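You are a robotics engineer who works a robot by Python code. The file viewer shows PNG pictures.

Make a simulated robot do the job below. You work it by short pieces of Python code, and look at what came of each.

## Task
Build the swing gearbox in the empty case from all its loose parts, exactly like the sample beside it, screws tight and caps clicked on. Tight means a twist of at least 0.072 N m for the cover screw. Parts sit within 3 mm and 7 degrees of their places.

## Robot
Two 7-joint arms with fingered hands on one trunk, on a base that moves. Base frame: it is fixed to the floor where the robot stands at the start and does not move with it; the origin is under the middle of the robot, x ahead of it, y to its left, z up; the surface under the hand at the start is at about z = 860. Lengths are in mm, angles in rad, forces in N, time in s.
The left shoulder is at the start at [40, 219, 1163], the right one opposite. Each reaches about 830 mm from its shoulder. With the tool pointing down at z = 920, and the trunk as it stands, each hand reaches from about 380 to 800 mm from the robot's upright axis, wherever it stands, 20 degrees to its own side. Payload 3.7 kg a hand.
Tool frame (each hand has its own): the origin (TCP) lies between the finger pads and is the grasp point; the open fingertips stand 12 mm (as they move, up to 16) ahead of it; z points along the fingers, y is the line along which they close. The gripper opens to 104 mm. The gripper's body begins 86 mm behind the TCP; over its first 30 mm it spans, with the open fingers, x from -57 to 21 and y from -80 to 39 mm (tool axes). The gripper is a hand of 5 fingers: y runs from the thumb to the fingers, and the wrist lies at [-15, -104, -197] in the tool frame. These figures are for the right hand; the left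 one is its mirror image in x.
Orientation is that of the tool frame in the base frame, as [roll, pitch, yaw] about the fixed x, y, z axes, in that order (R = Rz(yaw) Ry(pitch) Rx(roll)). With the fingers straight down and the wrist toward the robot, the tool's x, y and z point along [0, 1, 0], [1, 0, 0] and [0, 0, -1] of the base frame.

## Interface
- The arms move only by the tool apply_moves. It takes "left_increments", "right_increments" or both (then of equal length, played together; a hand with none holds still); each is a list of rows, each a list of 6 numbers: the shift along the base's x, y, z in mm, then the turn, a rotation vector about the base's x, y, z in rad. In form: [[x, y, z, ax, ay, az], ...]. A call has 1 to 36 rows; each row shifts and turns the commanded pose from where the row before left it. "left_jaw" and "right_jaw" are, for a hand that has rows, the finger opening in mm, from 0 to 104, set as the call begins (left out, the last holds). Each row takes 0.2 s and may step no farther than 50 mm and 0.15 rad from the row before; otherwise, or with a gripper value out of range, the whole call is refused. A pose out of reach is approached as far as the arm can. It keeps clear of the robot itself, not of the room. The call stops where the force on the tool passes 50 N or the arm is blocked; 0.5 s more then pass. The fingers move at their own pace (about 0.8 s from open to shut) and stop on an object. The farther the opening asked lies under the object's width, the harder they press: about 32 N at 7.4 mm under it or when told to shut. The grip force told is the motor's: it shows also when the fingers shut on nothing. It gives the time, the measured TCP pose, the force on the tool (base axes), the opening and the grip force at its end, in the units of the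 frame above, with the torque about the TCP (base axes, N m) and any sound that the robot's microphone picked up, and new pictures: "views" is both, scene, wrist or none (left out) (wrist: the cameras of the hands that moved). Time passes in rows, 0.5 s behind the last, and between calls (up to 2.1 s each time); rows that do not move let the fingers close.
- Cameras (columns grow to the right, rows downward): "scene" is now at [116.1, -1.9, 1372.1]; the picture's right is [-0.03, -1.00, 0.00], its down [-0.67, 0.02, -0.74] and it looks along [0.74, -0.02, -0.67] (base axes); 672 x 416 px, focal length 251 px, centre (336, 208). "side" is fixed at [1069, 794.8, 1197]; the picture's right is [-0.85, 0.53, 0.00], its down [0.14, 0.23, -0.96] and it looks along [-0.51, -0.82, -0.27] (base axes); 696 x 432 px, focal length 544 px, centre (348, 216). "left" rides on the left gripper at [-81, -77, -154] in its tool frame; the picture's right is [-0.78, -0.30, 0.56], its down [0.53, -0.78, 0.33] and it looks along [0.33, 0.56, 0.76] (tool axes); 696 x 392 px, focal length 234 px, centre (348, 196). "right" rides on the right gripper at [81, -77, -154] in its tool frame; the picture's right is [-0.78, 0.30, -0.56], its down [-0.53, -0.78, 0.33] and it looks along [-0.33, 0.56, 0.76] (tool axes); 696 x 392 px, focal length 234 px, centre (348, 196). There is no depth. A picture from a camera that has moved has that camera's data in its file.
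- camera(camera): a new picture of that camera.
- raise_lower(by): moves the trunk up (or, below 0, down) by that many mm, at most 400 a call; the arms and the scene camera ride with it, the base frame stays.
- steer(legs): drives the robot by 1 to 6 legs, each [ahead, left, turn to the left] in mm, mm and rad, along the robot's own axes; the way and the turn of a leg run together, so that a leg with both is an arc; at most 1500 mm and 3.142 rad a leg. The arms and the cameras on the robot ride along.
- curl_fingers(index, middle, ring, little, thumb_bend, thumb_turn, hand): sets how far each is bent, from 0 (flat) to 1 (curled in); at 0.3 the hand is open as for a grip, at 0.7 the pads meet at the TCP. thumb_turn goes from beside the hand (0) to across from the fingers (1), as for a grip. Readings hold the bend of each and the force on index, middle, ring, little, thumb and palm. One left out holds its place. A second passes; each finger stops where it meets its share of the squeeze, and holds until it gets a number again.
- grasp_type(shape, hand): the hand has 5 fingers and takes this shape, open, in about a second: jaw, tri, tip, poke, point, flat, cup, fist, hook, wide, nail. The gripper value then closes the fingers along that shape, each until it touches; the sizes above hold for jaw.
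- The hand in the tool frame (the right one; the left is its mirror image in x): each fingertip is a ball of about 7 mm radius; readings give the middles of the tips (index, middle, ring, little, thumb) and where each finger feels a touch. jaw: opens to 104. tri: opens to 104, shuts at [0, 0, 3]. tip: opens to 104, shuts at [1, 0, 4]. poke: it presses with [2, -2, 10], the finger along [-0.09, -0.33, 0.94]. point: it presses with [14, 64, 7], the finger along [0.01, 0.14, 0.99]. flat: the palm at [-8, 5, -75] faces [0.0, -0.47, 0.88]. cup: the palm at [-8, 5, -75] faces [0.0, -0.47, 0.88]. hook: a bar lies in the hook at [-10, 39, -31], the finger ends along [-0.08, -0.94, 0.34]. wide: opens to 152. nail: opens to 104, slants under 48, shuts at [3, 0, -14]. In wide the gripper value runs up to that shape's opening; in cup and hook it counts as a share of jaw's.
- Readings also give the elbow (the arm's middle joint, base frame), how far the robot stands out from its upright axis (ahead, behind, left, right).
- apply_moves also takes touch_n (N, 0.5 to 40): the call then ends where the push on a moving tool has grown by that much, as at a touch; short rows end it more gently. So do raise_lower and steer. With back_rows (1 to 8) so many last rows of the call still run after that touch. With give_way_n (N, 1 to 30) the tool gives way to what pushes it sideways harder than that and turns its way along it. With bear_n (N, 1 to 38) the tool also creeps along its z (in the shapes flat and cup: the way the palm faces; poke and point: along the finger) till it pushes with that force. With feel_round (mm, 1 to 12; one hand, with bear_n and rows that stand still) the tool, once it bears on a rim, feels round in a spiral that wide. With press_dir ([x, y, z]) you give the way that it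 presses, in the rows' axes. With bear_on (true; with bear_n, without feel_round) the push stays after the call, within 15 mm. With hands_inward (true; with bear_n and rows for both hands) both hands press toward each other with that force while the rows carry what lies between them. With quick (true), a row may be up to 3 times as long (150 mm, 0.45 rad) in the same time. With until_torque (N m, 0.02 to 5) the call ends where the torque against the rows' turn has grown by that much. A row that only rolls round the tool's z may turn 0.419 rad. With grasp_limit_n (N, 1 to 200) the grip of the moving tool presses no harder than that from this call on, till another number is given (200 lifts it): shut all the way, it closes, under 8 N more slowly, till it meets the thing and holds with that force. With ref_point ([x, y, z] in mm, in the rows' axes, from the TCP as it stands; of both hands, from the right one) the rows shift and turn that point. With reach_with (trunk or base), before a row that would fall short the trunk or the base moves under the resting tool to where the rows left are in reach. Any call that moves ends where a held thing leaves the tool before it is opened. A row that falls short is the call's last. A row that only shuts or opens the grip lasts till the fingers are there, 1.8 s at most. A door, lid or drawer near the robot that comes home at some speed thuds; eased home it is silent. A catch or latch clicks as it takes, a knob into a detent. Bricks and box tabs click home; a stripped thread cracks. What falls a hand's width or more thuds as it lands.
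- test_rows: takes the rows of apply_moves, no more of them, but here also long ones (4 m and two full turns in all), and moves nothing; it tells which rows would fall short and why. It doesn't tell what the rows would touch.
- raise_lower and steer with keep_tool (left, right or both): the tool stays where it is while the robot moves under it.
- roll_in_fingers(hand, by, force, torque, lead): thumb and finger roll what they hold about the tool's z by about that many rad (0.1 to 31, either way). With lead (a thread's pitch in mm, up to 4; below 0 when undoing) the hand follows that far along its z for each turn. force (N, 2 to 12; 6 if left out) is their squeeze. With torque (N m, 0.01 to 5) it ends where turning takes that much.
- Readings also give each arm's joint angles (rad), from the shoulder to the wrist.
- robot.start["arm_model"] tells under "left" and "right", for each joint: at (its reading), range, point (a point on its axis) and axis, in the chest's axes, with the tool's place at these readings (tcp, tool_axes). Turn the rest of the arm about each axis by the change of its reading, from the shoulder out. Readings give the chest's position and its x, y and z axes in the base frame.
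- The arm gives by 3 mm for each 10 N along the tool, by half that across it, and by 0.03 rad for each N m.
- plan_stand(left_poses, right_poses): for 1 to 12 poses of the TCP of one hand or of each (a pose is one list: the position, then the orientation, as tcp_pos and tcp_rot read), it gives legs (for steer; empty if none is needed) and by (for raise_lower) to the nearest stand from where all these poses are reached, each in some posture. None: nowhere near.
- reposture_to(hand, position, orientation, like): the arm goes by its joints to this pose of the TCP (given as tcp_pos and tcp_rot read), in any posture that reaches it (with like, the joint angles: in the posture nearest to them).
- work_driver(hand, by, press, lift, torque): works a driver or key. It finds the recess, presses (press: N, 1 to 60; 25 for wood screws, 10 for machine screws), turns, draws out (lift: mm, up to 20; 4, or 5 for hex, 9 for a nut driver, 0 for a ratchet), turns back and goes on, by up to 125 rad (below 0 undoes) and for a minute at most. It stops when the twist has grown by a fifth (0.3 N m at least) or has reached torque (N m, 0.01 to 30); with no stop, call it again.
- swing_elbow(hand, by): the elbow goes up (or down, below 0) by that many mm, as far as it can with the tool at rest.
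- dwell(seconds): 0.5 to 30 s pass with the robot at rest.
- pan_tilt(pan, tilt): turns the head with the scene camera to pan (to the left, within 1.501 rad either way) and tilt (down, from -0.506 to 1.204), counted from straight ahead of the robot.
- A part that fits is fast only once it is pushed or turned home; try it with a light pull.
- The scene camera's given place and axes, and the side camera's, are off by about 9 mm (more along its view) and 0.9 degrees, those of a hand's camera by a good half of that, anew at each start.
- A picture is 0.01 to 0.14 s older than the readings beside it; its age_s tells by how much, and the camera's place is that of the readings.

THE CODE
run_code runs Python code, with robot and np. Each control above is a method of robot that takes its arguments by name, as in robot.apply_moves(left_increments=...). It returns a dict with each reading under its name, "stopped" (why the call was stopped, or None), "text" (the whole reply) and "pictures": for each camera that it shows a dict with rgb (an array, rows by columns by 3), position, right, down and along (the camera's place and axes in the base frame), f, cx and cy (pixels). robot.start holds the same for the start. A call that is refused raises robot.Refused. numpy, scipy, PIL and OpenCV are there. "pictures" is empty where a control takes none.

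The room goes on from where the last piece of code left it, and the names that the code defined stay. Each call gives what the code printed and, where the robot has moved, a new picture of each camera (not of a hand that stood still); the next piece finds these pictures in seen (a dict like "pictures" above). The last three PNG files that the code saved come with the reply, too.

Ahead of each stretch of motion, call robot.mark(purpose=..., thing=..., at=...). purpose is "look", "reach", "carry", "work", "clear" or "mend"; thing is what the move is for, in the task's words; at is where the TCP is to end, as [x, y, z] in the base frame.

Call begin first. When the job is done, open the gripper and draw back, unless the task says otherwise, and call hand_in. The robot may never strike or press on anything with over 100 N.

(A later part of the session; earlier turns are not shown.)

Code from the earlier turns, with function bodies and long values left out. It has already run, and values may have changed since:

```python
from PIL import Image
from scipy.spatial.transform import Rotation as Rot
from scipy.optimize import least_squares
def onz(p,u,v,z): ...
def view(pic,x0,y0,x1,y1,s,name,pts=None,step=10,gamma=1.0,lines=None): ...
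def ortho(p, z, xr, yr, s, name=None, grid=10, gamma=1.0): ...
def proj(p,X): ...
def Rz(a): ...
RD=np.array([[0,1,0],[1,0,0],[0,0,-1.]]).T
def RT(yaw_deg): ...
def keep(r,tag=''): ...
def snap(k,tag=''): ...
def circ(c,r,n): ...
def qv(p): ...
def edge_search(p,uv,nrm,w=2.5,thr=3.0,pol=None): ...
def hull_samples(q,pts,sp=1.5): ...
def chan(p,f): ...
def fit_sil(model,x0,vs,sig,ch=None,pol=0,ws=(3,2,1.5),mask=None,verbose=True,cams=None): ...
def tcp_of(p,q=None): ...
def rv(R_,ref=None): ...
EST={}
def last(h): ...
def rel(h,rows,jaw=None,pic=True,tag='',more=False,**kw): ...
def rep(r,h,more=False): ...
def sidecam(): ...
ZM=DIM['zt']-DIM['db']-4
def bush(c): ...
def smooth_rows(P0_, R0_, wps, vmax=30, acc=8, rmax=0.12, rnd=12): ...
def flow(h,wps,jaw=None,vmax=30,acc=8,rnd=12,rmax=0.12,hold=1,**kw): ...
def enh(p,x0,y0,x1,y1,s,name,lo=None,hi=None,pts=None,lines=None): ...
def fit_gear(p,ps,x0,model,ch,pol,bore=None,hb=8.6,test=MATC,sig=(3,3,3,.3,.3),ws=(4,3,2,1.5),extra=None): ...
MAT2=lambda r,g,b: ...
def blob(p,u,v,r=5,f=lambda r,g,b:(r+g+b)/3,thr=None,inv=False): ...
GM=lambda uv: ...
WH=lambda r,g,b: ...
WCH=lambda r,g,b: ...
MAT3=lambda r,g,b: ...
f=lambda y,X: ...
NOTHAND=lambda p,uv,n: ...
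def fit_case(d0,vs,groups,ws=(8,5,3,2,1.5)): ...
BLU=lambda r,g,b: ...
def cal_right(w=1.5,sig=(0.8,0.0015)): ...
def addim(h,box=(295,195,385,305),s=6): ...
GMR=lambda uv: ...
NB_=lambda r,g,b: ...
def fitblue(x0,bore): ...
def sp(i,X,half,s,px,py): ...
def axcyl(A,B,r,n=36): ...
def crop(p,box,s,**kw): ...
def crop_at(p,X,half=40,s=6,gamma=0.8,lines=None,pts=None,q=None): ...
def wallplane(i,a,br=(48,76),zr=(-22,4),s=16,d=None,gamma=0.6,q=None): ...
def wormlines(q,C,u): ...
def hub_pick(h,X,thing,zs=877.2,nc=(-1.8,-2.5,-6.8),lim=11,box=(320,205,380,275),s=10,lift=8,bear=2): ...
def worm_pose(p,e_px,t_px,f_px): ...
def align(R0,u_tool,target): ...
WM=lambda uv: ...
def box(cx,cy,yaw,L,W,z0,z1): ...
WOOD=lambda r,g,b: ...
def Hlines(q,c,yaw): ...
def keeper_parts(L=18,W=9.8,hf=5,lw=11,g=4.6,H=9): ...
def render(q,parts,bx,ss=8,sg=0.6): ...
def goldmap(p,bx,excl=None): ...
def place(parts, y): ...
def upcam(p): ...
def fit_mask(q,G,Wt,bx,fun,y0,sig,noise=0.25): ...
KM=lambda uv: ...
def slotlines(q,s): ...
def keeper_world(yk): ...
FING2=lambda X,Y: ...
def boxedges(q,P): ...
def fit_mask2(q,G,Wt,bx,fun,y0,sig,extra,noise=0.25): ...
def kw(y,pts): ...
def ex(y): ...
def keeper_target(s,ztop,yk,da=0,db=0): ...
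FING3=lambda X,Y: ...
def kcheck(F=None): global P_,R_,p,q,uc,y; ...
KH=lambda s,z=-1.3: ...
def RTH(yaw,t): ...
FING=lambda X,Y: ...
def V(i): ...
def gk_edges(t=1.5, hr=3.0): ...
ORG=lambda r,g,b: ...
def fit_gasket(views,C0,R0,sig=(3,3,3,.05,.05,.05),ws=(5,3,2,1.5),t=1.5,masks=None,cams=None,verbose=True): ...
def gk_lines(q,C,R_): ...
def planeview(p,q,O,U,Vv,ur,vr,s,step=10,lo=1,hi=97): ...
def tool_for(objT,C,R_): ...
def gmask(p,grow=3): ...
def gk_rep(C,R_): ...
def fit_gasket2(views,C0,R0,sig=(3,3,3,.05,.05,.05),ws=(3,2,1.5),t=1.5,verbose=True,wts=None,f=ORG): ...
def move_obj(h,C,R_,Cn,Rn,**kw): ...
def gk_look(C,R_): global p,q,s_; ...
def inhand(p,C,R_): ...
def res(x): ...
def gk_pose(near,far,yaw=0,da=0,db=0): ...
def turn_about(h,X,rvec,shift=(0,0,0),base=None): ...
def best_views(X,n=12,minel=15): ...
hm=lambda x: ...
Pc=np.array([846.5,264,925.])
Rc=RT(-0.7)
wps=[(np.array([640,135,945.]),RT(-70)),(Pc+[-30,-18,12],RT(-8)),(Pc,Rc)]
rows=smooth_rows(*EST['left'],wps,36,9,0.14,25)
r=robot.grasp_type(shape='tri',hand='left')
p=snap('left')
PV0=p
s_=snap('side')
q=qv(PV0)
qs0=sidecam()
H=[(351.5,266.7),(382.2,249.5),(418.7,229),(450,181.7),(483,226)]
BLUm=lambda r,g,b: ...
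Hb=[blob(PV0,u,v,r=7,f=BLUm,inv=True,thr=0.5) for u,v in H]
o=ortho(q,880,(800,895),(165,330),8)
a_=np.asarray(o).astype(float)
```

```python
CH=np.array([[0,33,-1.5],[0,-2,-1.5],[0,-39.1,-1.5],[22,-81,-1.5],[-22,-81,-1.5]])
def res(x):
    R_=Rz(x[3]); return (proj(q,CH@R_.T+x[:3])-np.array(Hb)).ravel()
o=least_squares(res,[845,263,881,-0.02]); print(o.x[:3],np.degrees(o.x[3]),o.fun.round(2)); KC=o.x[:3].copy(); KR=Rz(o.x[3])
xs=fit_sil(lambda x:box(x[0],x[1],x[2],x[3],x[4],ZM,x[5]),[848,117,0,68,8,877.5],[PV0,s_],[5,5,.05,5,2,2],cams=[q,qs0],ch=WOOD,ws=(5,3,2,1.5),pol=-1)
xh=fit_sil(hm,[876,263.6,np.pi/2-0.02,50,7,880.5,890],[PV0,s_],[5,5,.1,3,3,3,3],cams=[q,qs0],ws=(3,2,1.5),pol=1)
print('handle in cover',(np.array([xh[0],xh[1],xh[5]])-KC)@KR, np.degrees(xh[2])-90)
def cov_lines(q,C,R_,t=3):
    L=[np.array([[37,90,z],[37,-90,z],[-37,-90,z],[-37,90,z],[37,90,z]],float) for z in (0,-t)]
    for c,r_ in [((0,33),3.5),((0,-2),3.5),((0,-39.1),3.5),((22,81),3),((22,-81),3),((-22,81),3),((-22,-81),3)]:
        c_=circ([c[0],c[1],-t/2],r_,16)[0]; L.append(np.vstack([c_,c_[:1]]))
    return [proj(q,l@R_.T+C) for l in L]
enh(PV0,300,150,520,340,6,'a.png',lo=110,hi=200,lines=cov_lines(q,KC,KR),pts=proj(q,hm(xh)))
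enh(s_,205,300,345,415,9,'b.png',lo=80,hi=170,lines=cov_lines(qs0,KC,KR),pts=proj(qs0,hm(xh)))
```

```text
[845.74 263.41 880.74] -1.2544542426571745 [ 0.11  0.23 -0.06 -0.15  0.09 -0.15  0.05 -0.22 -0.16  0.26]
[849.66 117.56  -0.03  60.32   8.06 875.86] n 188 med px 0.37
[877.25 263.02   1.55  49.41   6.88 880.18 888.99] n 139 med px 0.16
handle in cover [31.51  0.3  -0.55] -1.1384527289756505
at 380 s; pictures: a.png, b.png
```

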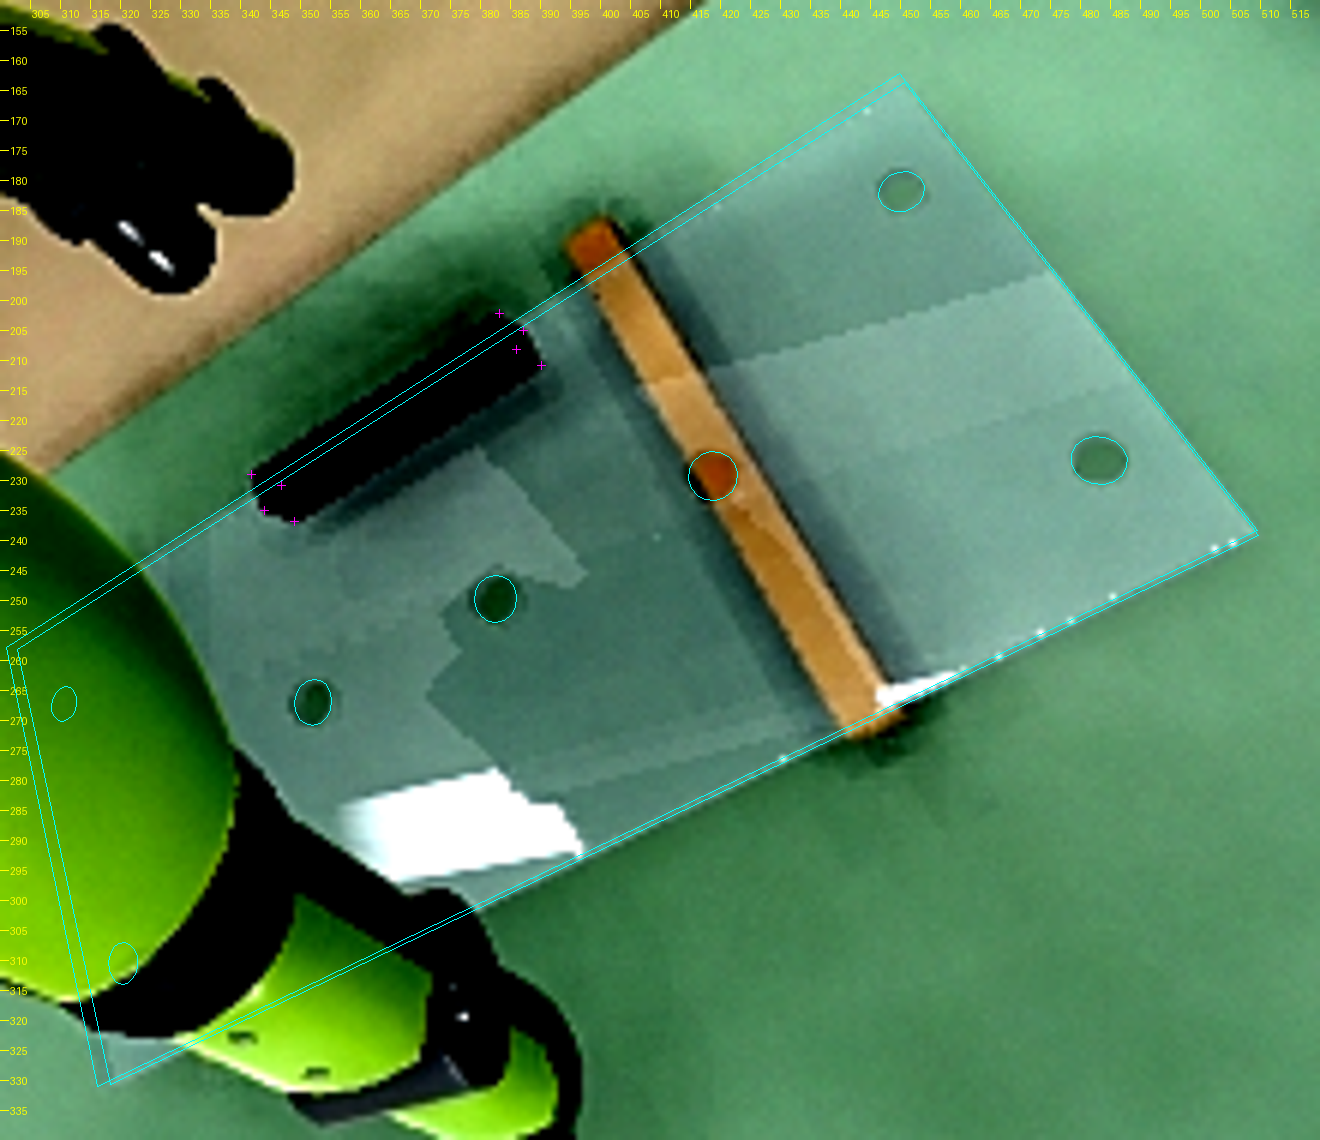

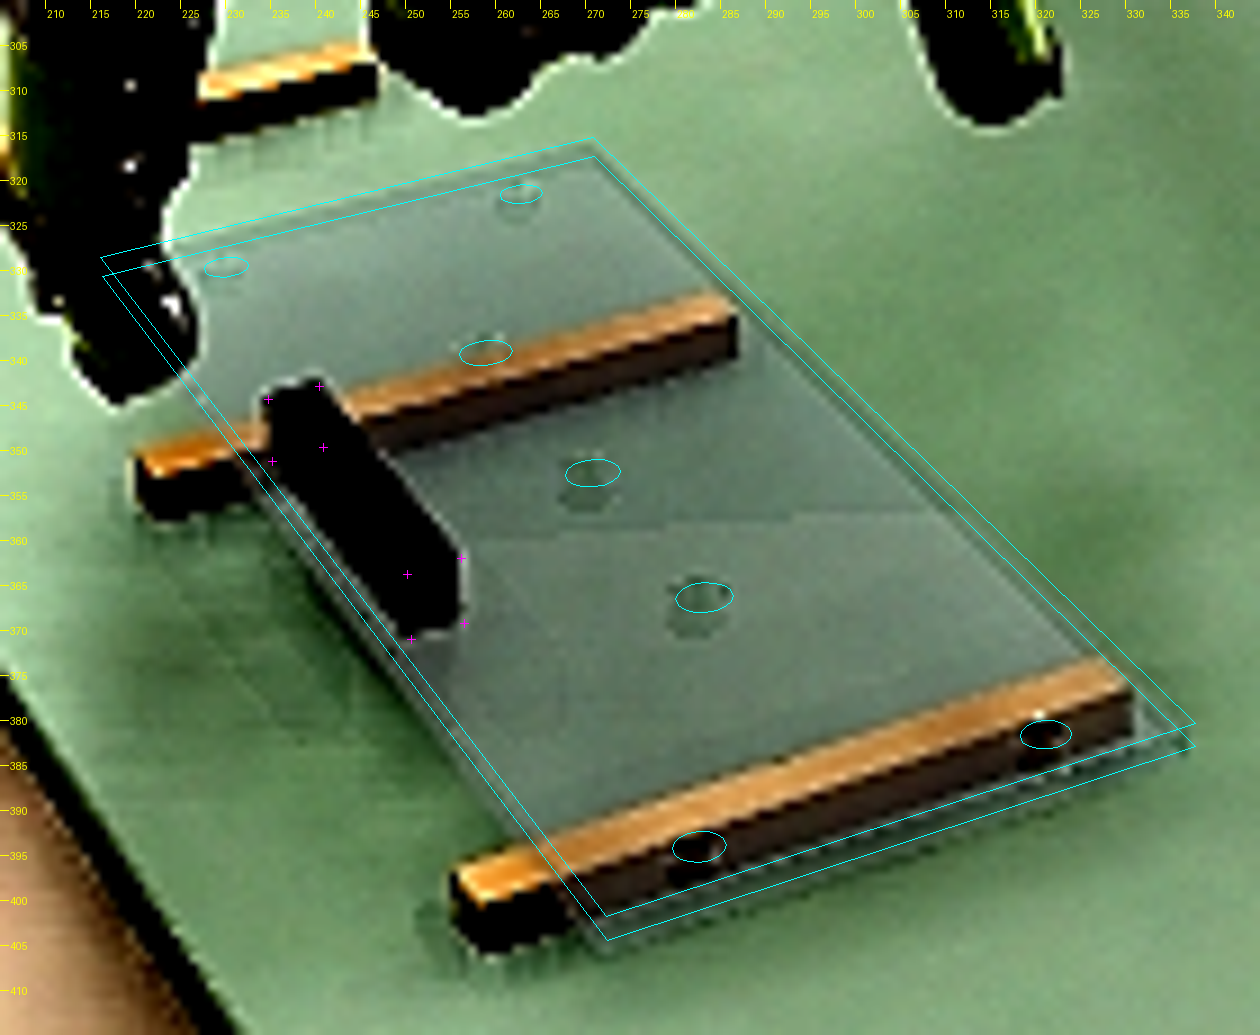

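```python
KC=np.array([846.0,263.3,880.3]); KR=Rz(np.radians(-1.2))
Pt,Rt_=tcp_of(PV0); EST['left']=(Pt,Rt_); print(Pt,rv(Rt_))
Rc=RT(-1.2); Pc=np.array([846,263.3,895.])
r=flow('left',[(Pc,Rc)],jaw=84,vmax=12,acc=4,rnd=2,tag='cover low'); rep(r,'left',True)
p=last('left'); view(p,240,130,540,370,4,'a.png'); s_=snap('side'); view(s_,200,280,360,415,7,'b.png')
```

```text
[845.79 263.95 925.3 ] [ 0.2   0.51 -1.33]
rows 6
left t 382.9 stop None tcp [846.1 263.3 893.4] rot [-0.46 -0.32 -0.9 ] F [-0.7, 0.5, 0.1] M [-0.02, 0.0, -0.01] gap 82.6 grip 0.0 ff [0.0, 0.0, 0.0, 0.1, 0.0, 0.0] tips [-9.0, 49.3, 4.4] [0.5, -49.7, 3.0]
   est [846.09 263.46 894.2 ] [-0.2  -0.15 -1.  ] cmd [846.  263.3 895. ]
left t 382.9 stop None tcp [846.1 263.3 893.4] rot [-0.46 -0.32 -0.9 ] F [-0.7, 0.5, 0.1] M [-0.02, 0.0, -0.01] gap 82.6 grip 0.0 ff [0.0, 0.0, 0.0, 0.1, 0.0, 0.0] tips [-9.0, 49.3, 4.4] [0.5, -49.7, 3.0]
  tips [[-9.0, 49.3, 4.4], [8.8, 48.6, 4.1], [25.0, -5.7, -56.4], [36.7, -8.0, -62.0], [0.5, -49.7, 3.0]] q [1.491, 1.197, -1.471, 0.993, 1.316, -0.956, 0.37]
at 383 s; pictures: scene, left, side, a.png, b.png
```

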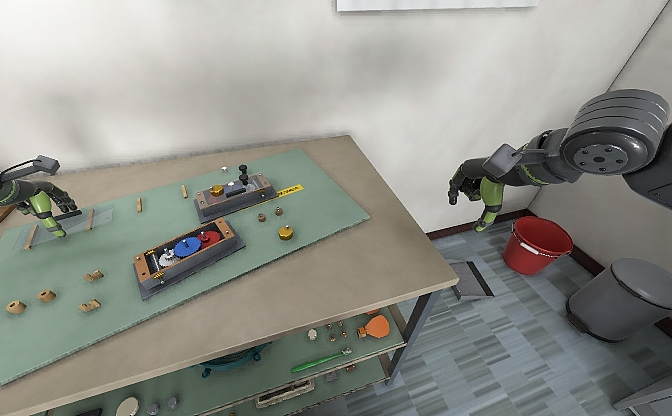

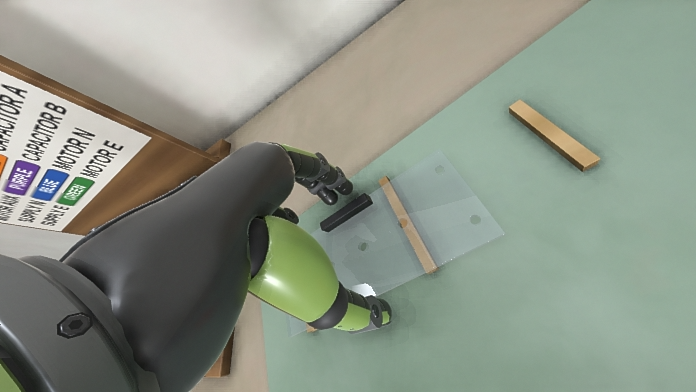

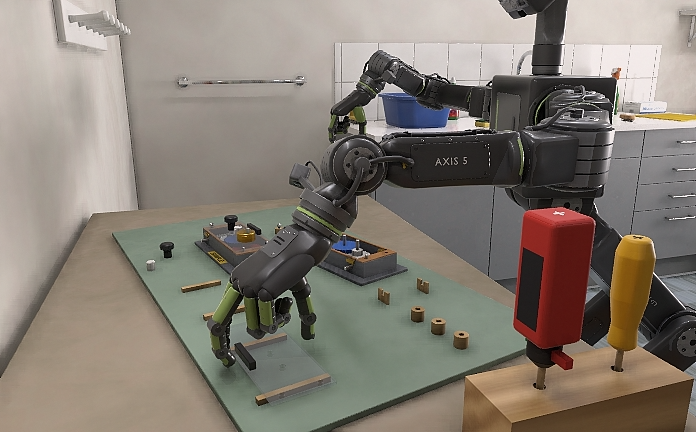

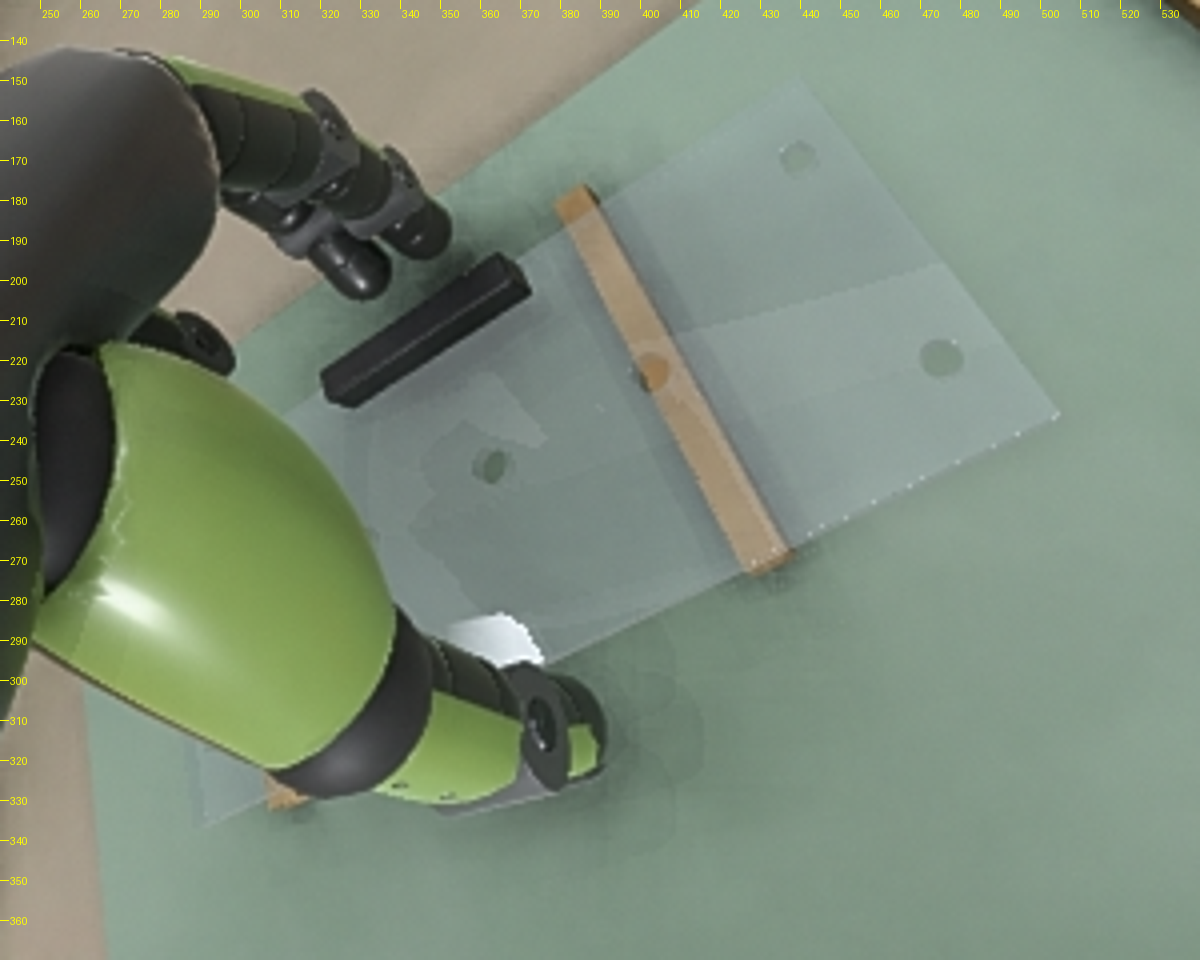

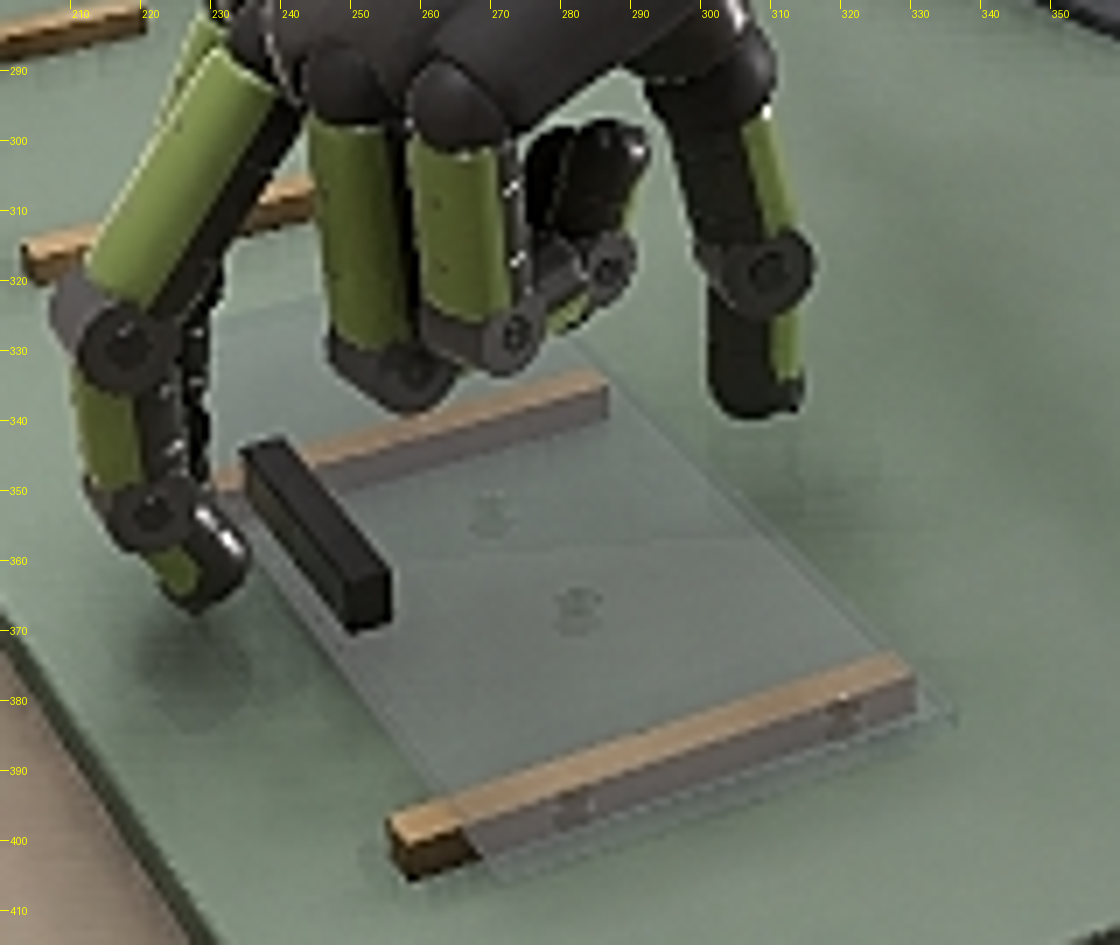

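```python
Rc=RTH(-1.2,1.2); Pc=np.array([846,263.3,883.2])
robot.mark(purpose='reach',thing='cover',at=Pc.round().tolist())
r=flow('left',[(Pc,Rc)],vmax=5,acc=2.5,rnd=2,hold=0,pic=False,tag='cover down')
r=rel('left',[[0,0,0]]*6,jaw=0,grasp_limit_n=12,bear_n=2,tag='cover shut',more=True); PV1=last('left')
s_=snap('side'); view(PV1,240,130,540,370,4,'a.png'); view(s_,200,290,360,415,7,'b.png')
```

```text
rows 4
left t 384.2 stop None tcp [846.6 265.  882.6] rot [-0.01 -1.12 -1.13] F [0.2, -0.2, 0.8] M [0.03, -0.01, -0.02] gap 82.5 grip 0.1 ff [0.1, 0.0, 0.1, 0.0, 0.0, 0.0] tips [-9.0, 49.3, 4.4] [0.5, -49.7, 3.0]
   est [846.3  264.15 882.9 ] [-0.01 -1.16 -1.17] cmd [846.  263.3 883.2]
left t 386.5 stop None tcp [846.5 264.4 880.9] rot [-0.01 -1.12 -1.13] F [0.6, 1.0, 2.1] M [0.0, 0.0, 0.0] gap 67.2 grip 11.5 ff [6.5, 5.9, 0.1, 0.0, 11.8, 0.0] tips [-8.7, 42.1, 3.5] [0.0, -42.5, 2.7]
  tips [[-8.7, 42.1, 3.5], [9.2, 42.2, 3.7], [25.2, -4.8, -66.0], [37.0, -5.6, -70.5], [0.0, -42.5, 2.7]] q [1.457, 1.204, -1.473, 1.009, 1.306, -0.911, 0.387]
  extra {'left_mean force': [0.5, 0.69, 2.23], 'left_touch': [[-8.6, 36.6, 4.4], [9.2, 36.7, 2.7], None, None, [0.3, -36.7, 3.3]], 'right_mean force': [-0.12, 0.02, -0.04]}
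   est [846.51 263.84 882.11] [-0.03 -1.14 -1.12] cmd [846.3  264.15 882.9 ]
at 387 s; pictures: scene, left, side, a.png, b.png
```

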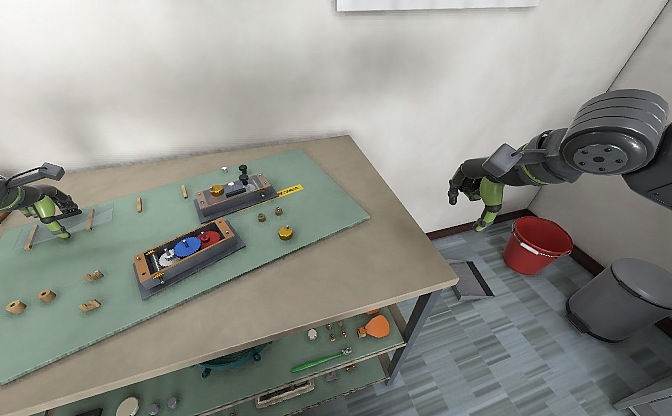

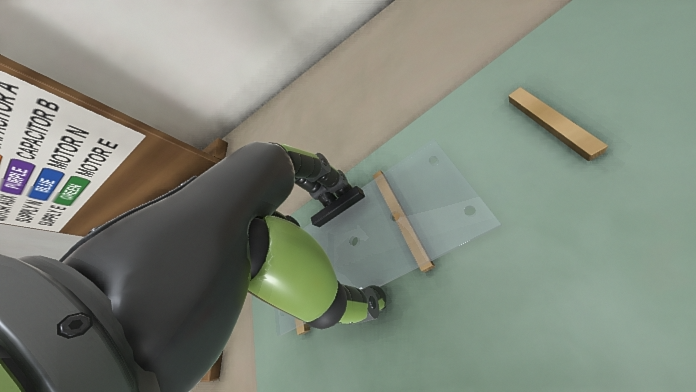

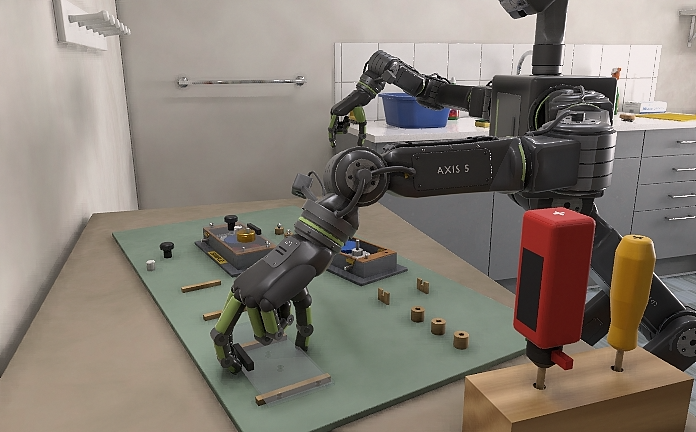

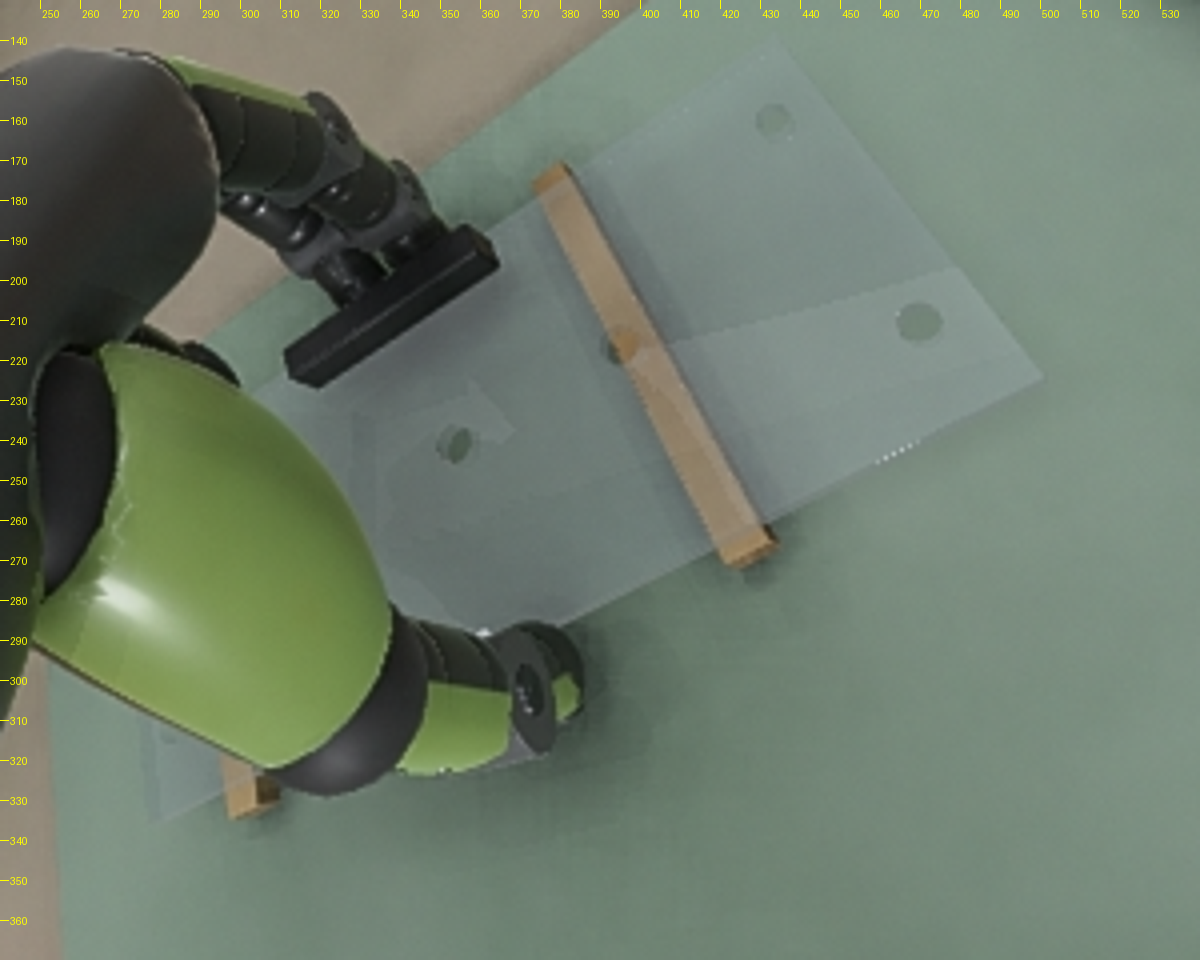

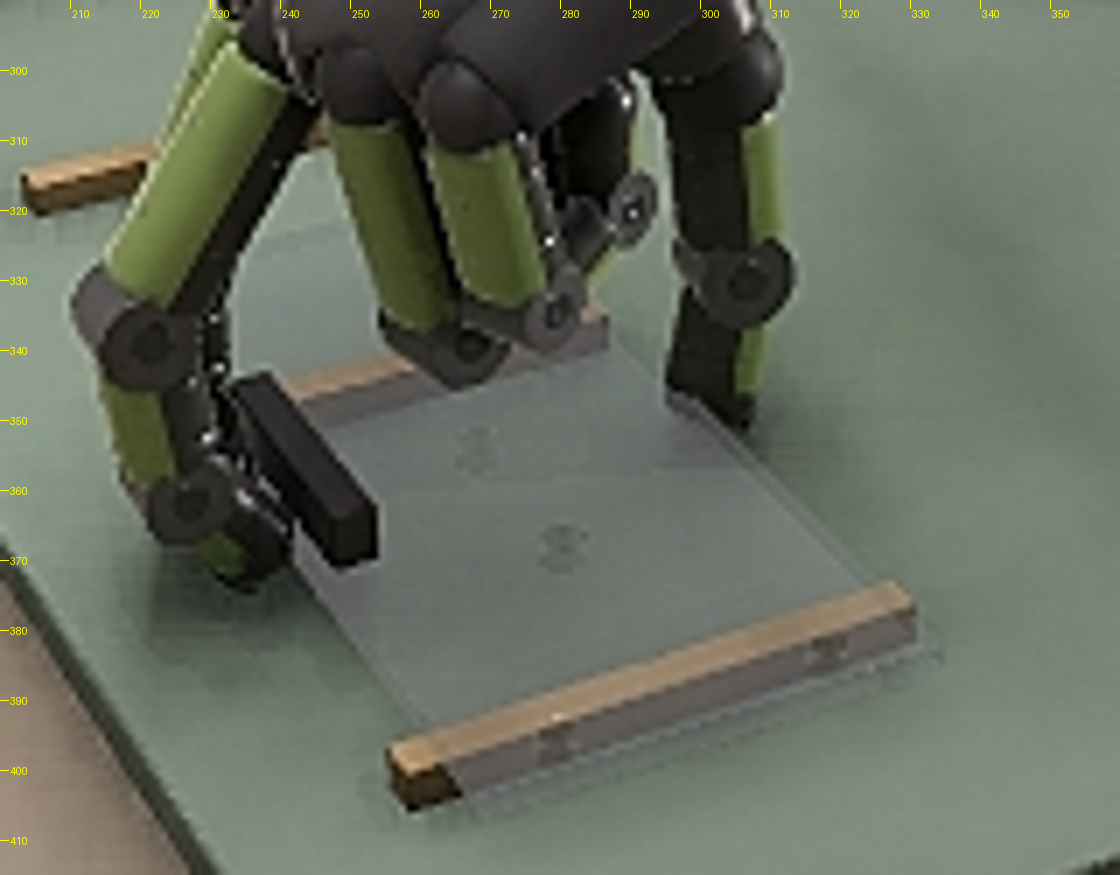

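```python
robot.mark(purpose='carry',thing='cover',at=[843,262,907])
r=rel('left',[[0,0,2],[0,0,6],[-1,-1,9],[-2,-2,8],[0,0,0]],tag='cover lift',more=True); PV2=last('left'); s2_=snap('side')
enh(PV2,260,120,520,350,5,'a.png',lo=90,hi=180); enh(s2_,205,280,345,400,8,'b.png',lo=70,hi=170)
```

```text
left t 387.7 stop None tcp [843.  261.6 905.3] rot [-0.01 -1.12 -1.13] F [0.9, 0.8, -0.8] M [0.04, 0.0, -0.03] gap 67.2 grip 12.7 ff [6.3, 5.7, 0.1, 0.1, 11.9, 0.0] tips [-8.7, 42.1, 3.5] [0.0, -42.5, 2.7]
  tips [[-8.7, 42.1, 3.5], [9.2, 42.2, 3.7], [25.2, -4.8, -66.0], [37.0, -5.6, -70.5], [0.0, -42.5, 2.7]] q [1.503, 1.218, -1.452, 1.045, 1.283, -0.979, 0.394]
  extra {'left_touch': [[-8.9, 35.9, 4.1], [9.3, 36.5, 4.1], None, None, [0.1, -36.9, 3.3]]}
   est [843.44 261.21 906.9 ] [-0.02 -1.13 -1.1 ] cmd [843.51 260.84 907.11]
at 388 s; pictures: scene, left, side, a.png, b.png
```

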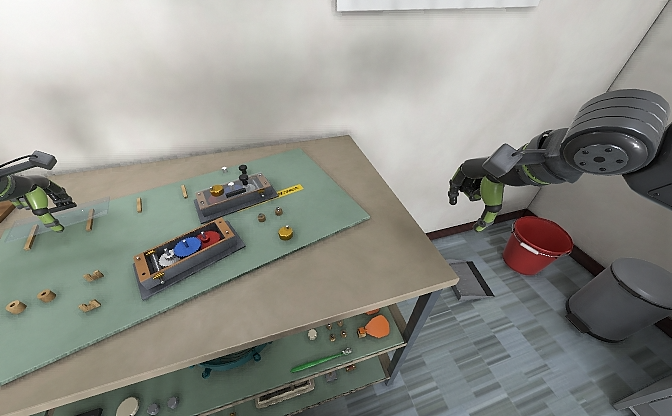

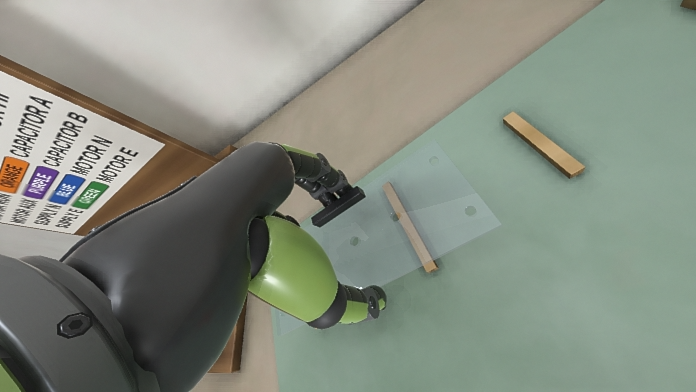

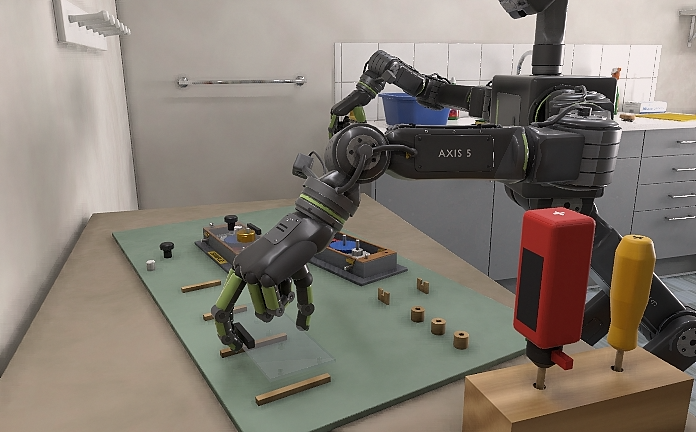

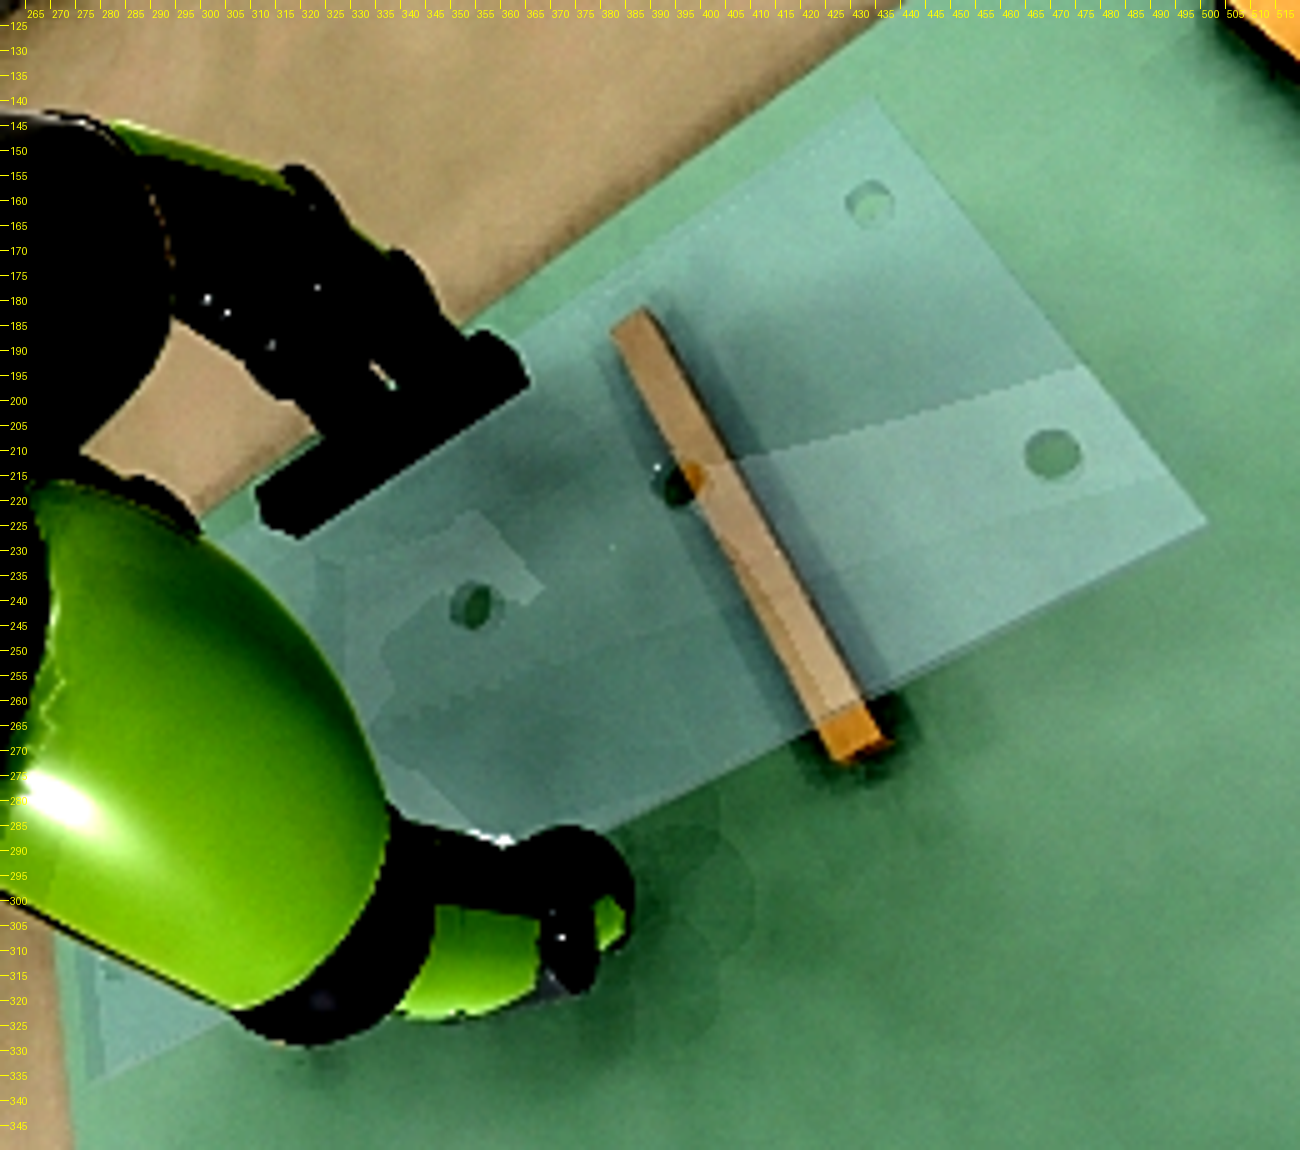

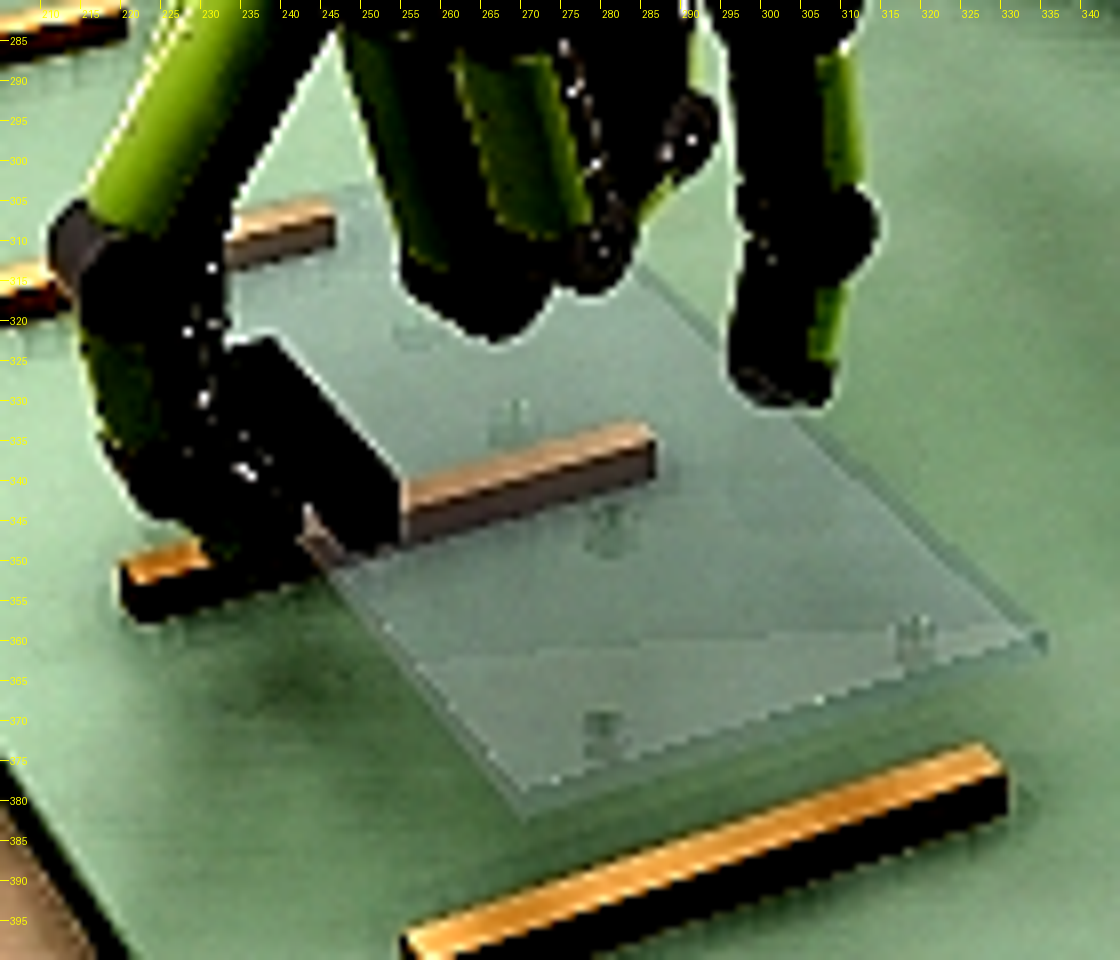

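```python
CV8=box(0,0,0,74,180,-4,0); HND=box(31.5,0,0,7,50,0,9)
BG=lambda r,g,b:128+3*(b-g)
def cov_fit(views,C0,R0,sig=(3,3,3,.03,.03,.05),ws=(3,2,1.5),holes=True,verbose=True):
    x=np.zeros(6); qs=[sidecam() if p['cam']=='side' else qv(p) for p in views]
    pl=lambda x:(C0+x[:3],Rot.from_rotvec(x[3:6]).as_matrix()@R0)
    for w in ws:
        C,R_=pl(x); M=[];Hh=[]
        for p,q in zip(views,qs):
            rgb=np.asarray(p['rgb'],float); uv,n=hull_samples(q,CV8@R_.T+C); off,ok,st=edge_search(chan(p,BG),uv,n,w,thr=4,pol=np.full(len(uv),-1))
            for d in(-4,-2,2,4):
                u2=uv+d*n; c=rgb[np.clip(u2[:,1].astype(int),0,rgb.shape[0]-1),np.clip(u2[:,0].astype(int),0,rgb.shape[1]-1)]
                ok&=(c.mean(1)>85)&(c[:,0]<c[:,1]-3)&(c[:,1]-c[:,2]<35)
            M.append((((uv+off[:,None]*n)*n).sum(1)[ok],n[ok]))
            hs=[]
            if holes and p['cam']=='left':
                for h_ in ([22,-81,-1.2],[-22,-81,-1.2]):
                    u,v=proj(q,C+R_@h_)[0]; hs.append((np.array(h_),np.array(blob(p,u,v,r=8,f=BLUm,inv=True,thr=0.5))))
            Hh.append(hs)
        def res(x):
            C,R_=pl(x); R2=[x/np.array(sig)]
            for q,(h,n),hs in zip(qs,M,Hh):
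                r=((proj(q,CV8@R_.T+C)@n.T).max(0)-h)/0.5; R2.append(np.sign(r)*np.sqrt(2*np.log1p(r**2/2)))
                for h_,uv in hs: R2.append((proj(q,C+R_@h_)[0]-uv)/0.2)
            return np.concatenate(R2)
        o=least_squares(res,x,x_scale=[1,1,1,.005,.005,.005]); x=o.x
    C,R_=pl(x)
    if verbose: print('cover',C,np.degrees(Rot.from_matrix(R_).as_euler('xyz')),'n',[len(m[0]) for m in M],'med',(np.median(np.abs(o.fun))*.5).round(2))
    return C,R_
def in_tool(p,C,R_):
    Pt,Rt_=tcp_of(p); T=(Rt_.T@(C-Pt),Rt_.T@R_); print('  in tool',T[0].round(2),np.degrees(Rot.from_matrix(T[1]@RD).as_rotvec())); return T
a0=cov_fit([PV0],KC,KR); 
a1=cov_fit([PV1],KC+[2,0,0],KR); in_tool(PV1,*a1)
a1b=cov_fit([PV1],KC+[2,0,0],KR,sig=(3,3,3,.002,.002,.05)); in_tool(PV1,*a1b)
a1c=cov_fit([PV1,s_],KC+[2,0,0],KR); in_tool(PV1,*a1c)
a2=cov_fit([PV2],a1[0]+[-3.3,-2.8,24.6],a1[1]); in_tool(PV2,*a2)
a2c=cov_fit([PV2,s2_],a1[0]+[-3.3,-2.8,24.6],a1[1]); in_tool(PV2,*a2c)
enh(PV2,260,120,520,350,5,'a.png',lo=90,hi=180,lines=cov_lines(qv(PV2),*a2c,4),pts=proj(qv(PV2),HND@a2c[1].T+a2c[0])); enh(s2_,205,280,345,400,8,'b.png',lo=70,hi=170,lines=cov_lines(qs0,*a2c,4))
```

```text
cover [845.63 263.36 880.09] [ 0.89  0.11 -0.9 ] n [227] med 0.23
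cover [848.09 264.42 880.2 ] [ 0.01  0.1  -1.11] n [232] med 0.25
  in tool [1.6  1.21 2.08] [1.23 0.08 0.06]
cover [847.95 264.4  880.27] [ 0.03 -0.01 -1.  ] n [232] med 0.25
  in tool [1.57 1.07 2.01] [ 1.13  0.1  -0.05]
cover [848.81 264.28 879.68] [ 0.45 -0.03 -1.55] n [230, 63] med 0.32
  in tool [1.47 1.92 2.62] [1.1  0.51 0.51]
cover [844.86 262.71 905.57] [ 0.29 -0.44 -0.94] n [253] med 0.22
  in tool [1.4  1.   2.68] [ 0.69  0.3  -0.1 ]
cover [845.73 262.32 903.29] [ 2.08 -2.67 -0.15] n [253, 95] med 0.33
  in tool [1.03 1.83 4.98] [-1.53  2.11 -0.92]
at 388 s; pictures: a.png, b.png
```

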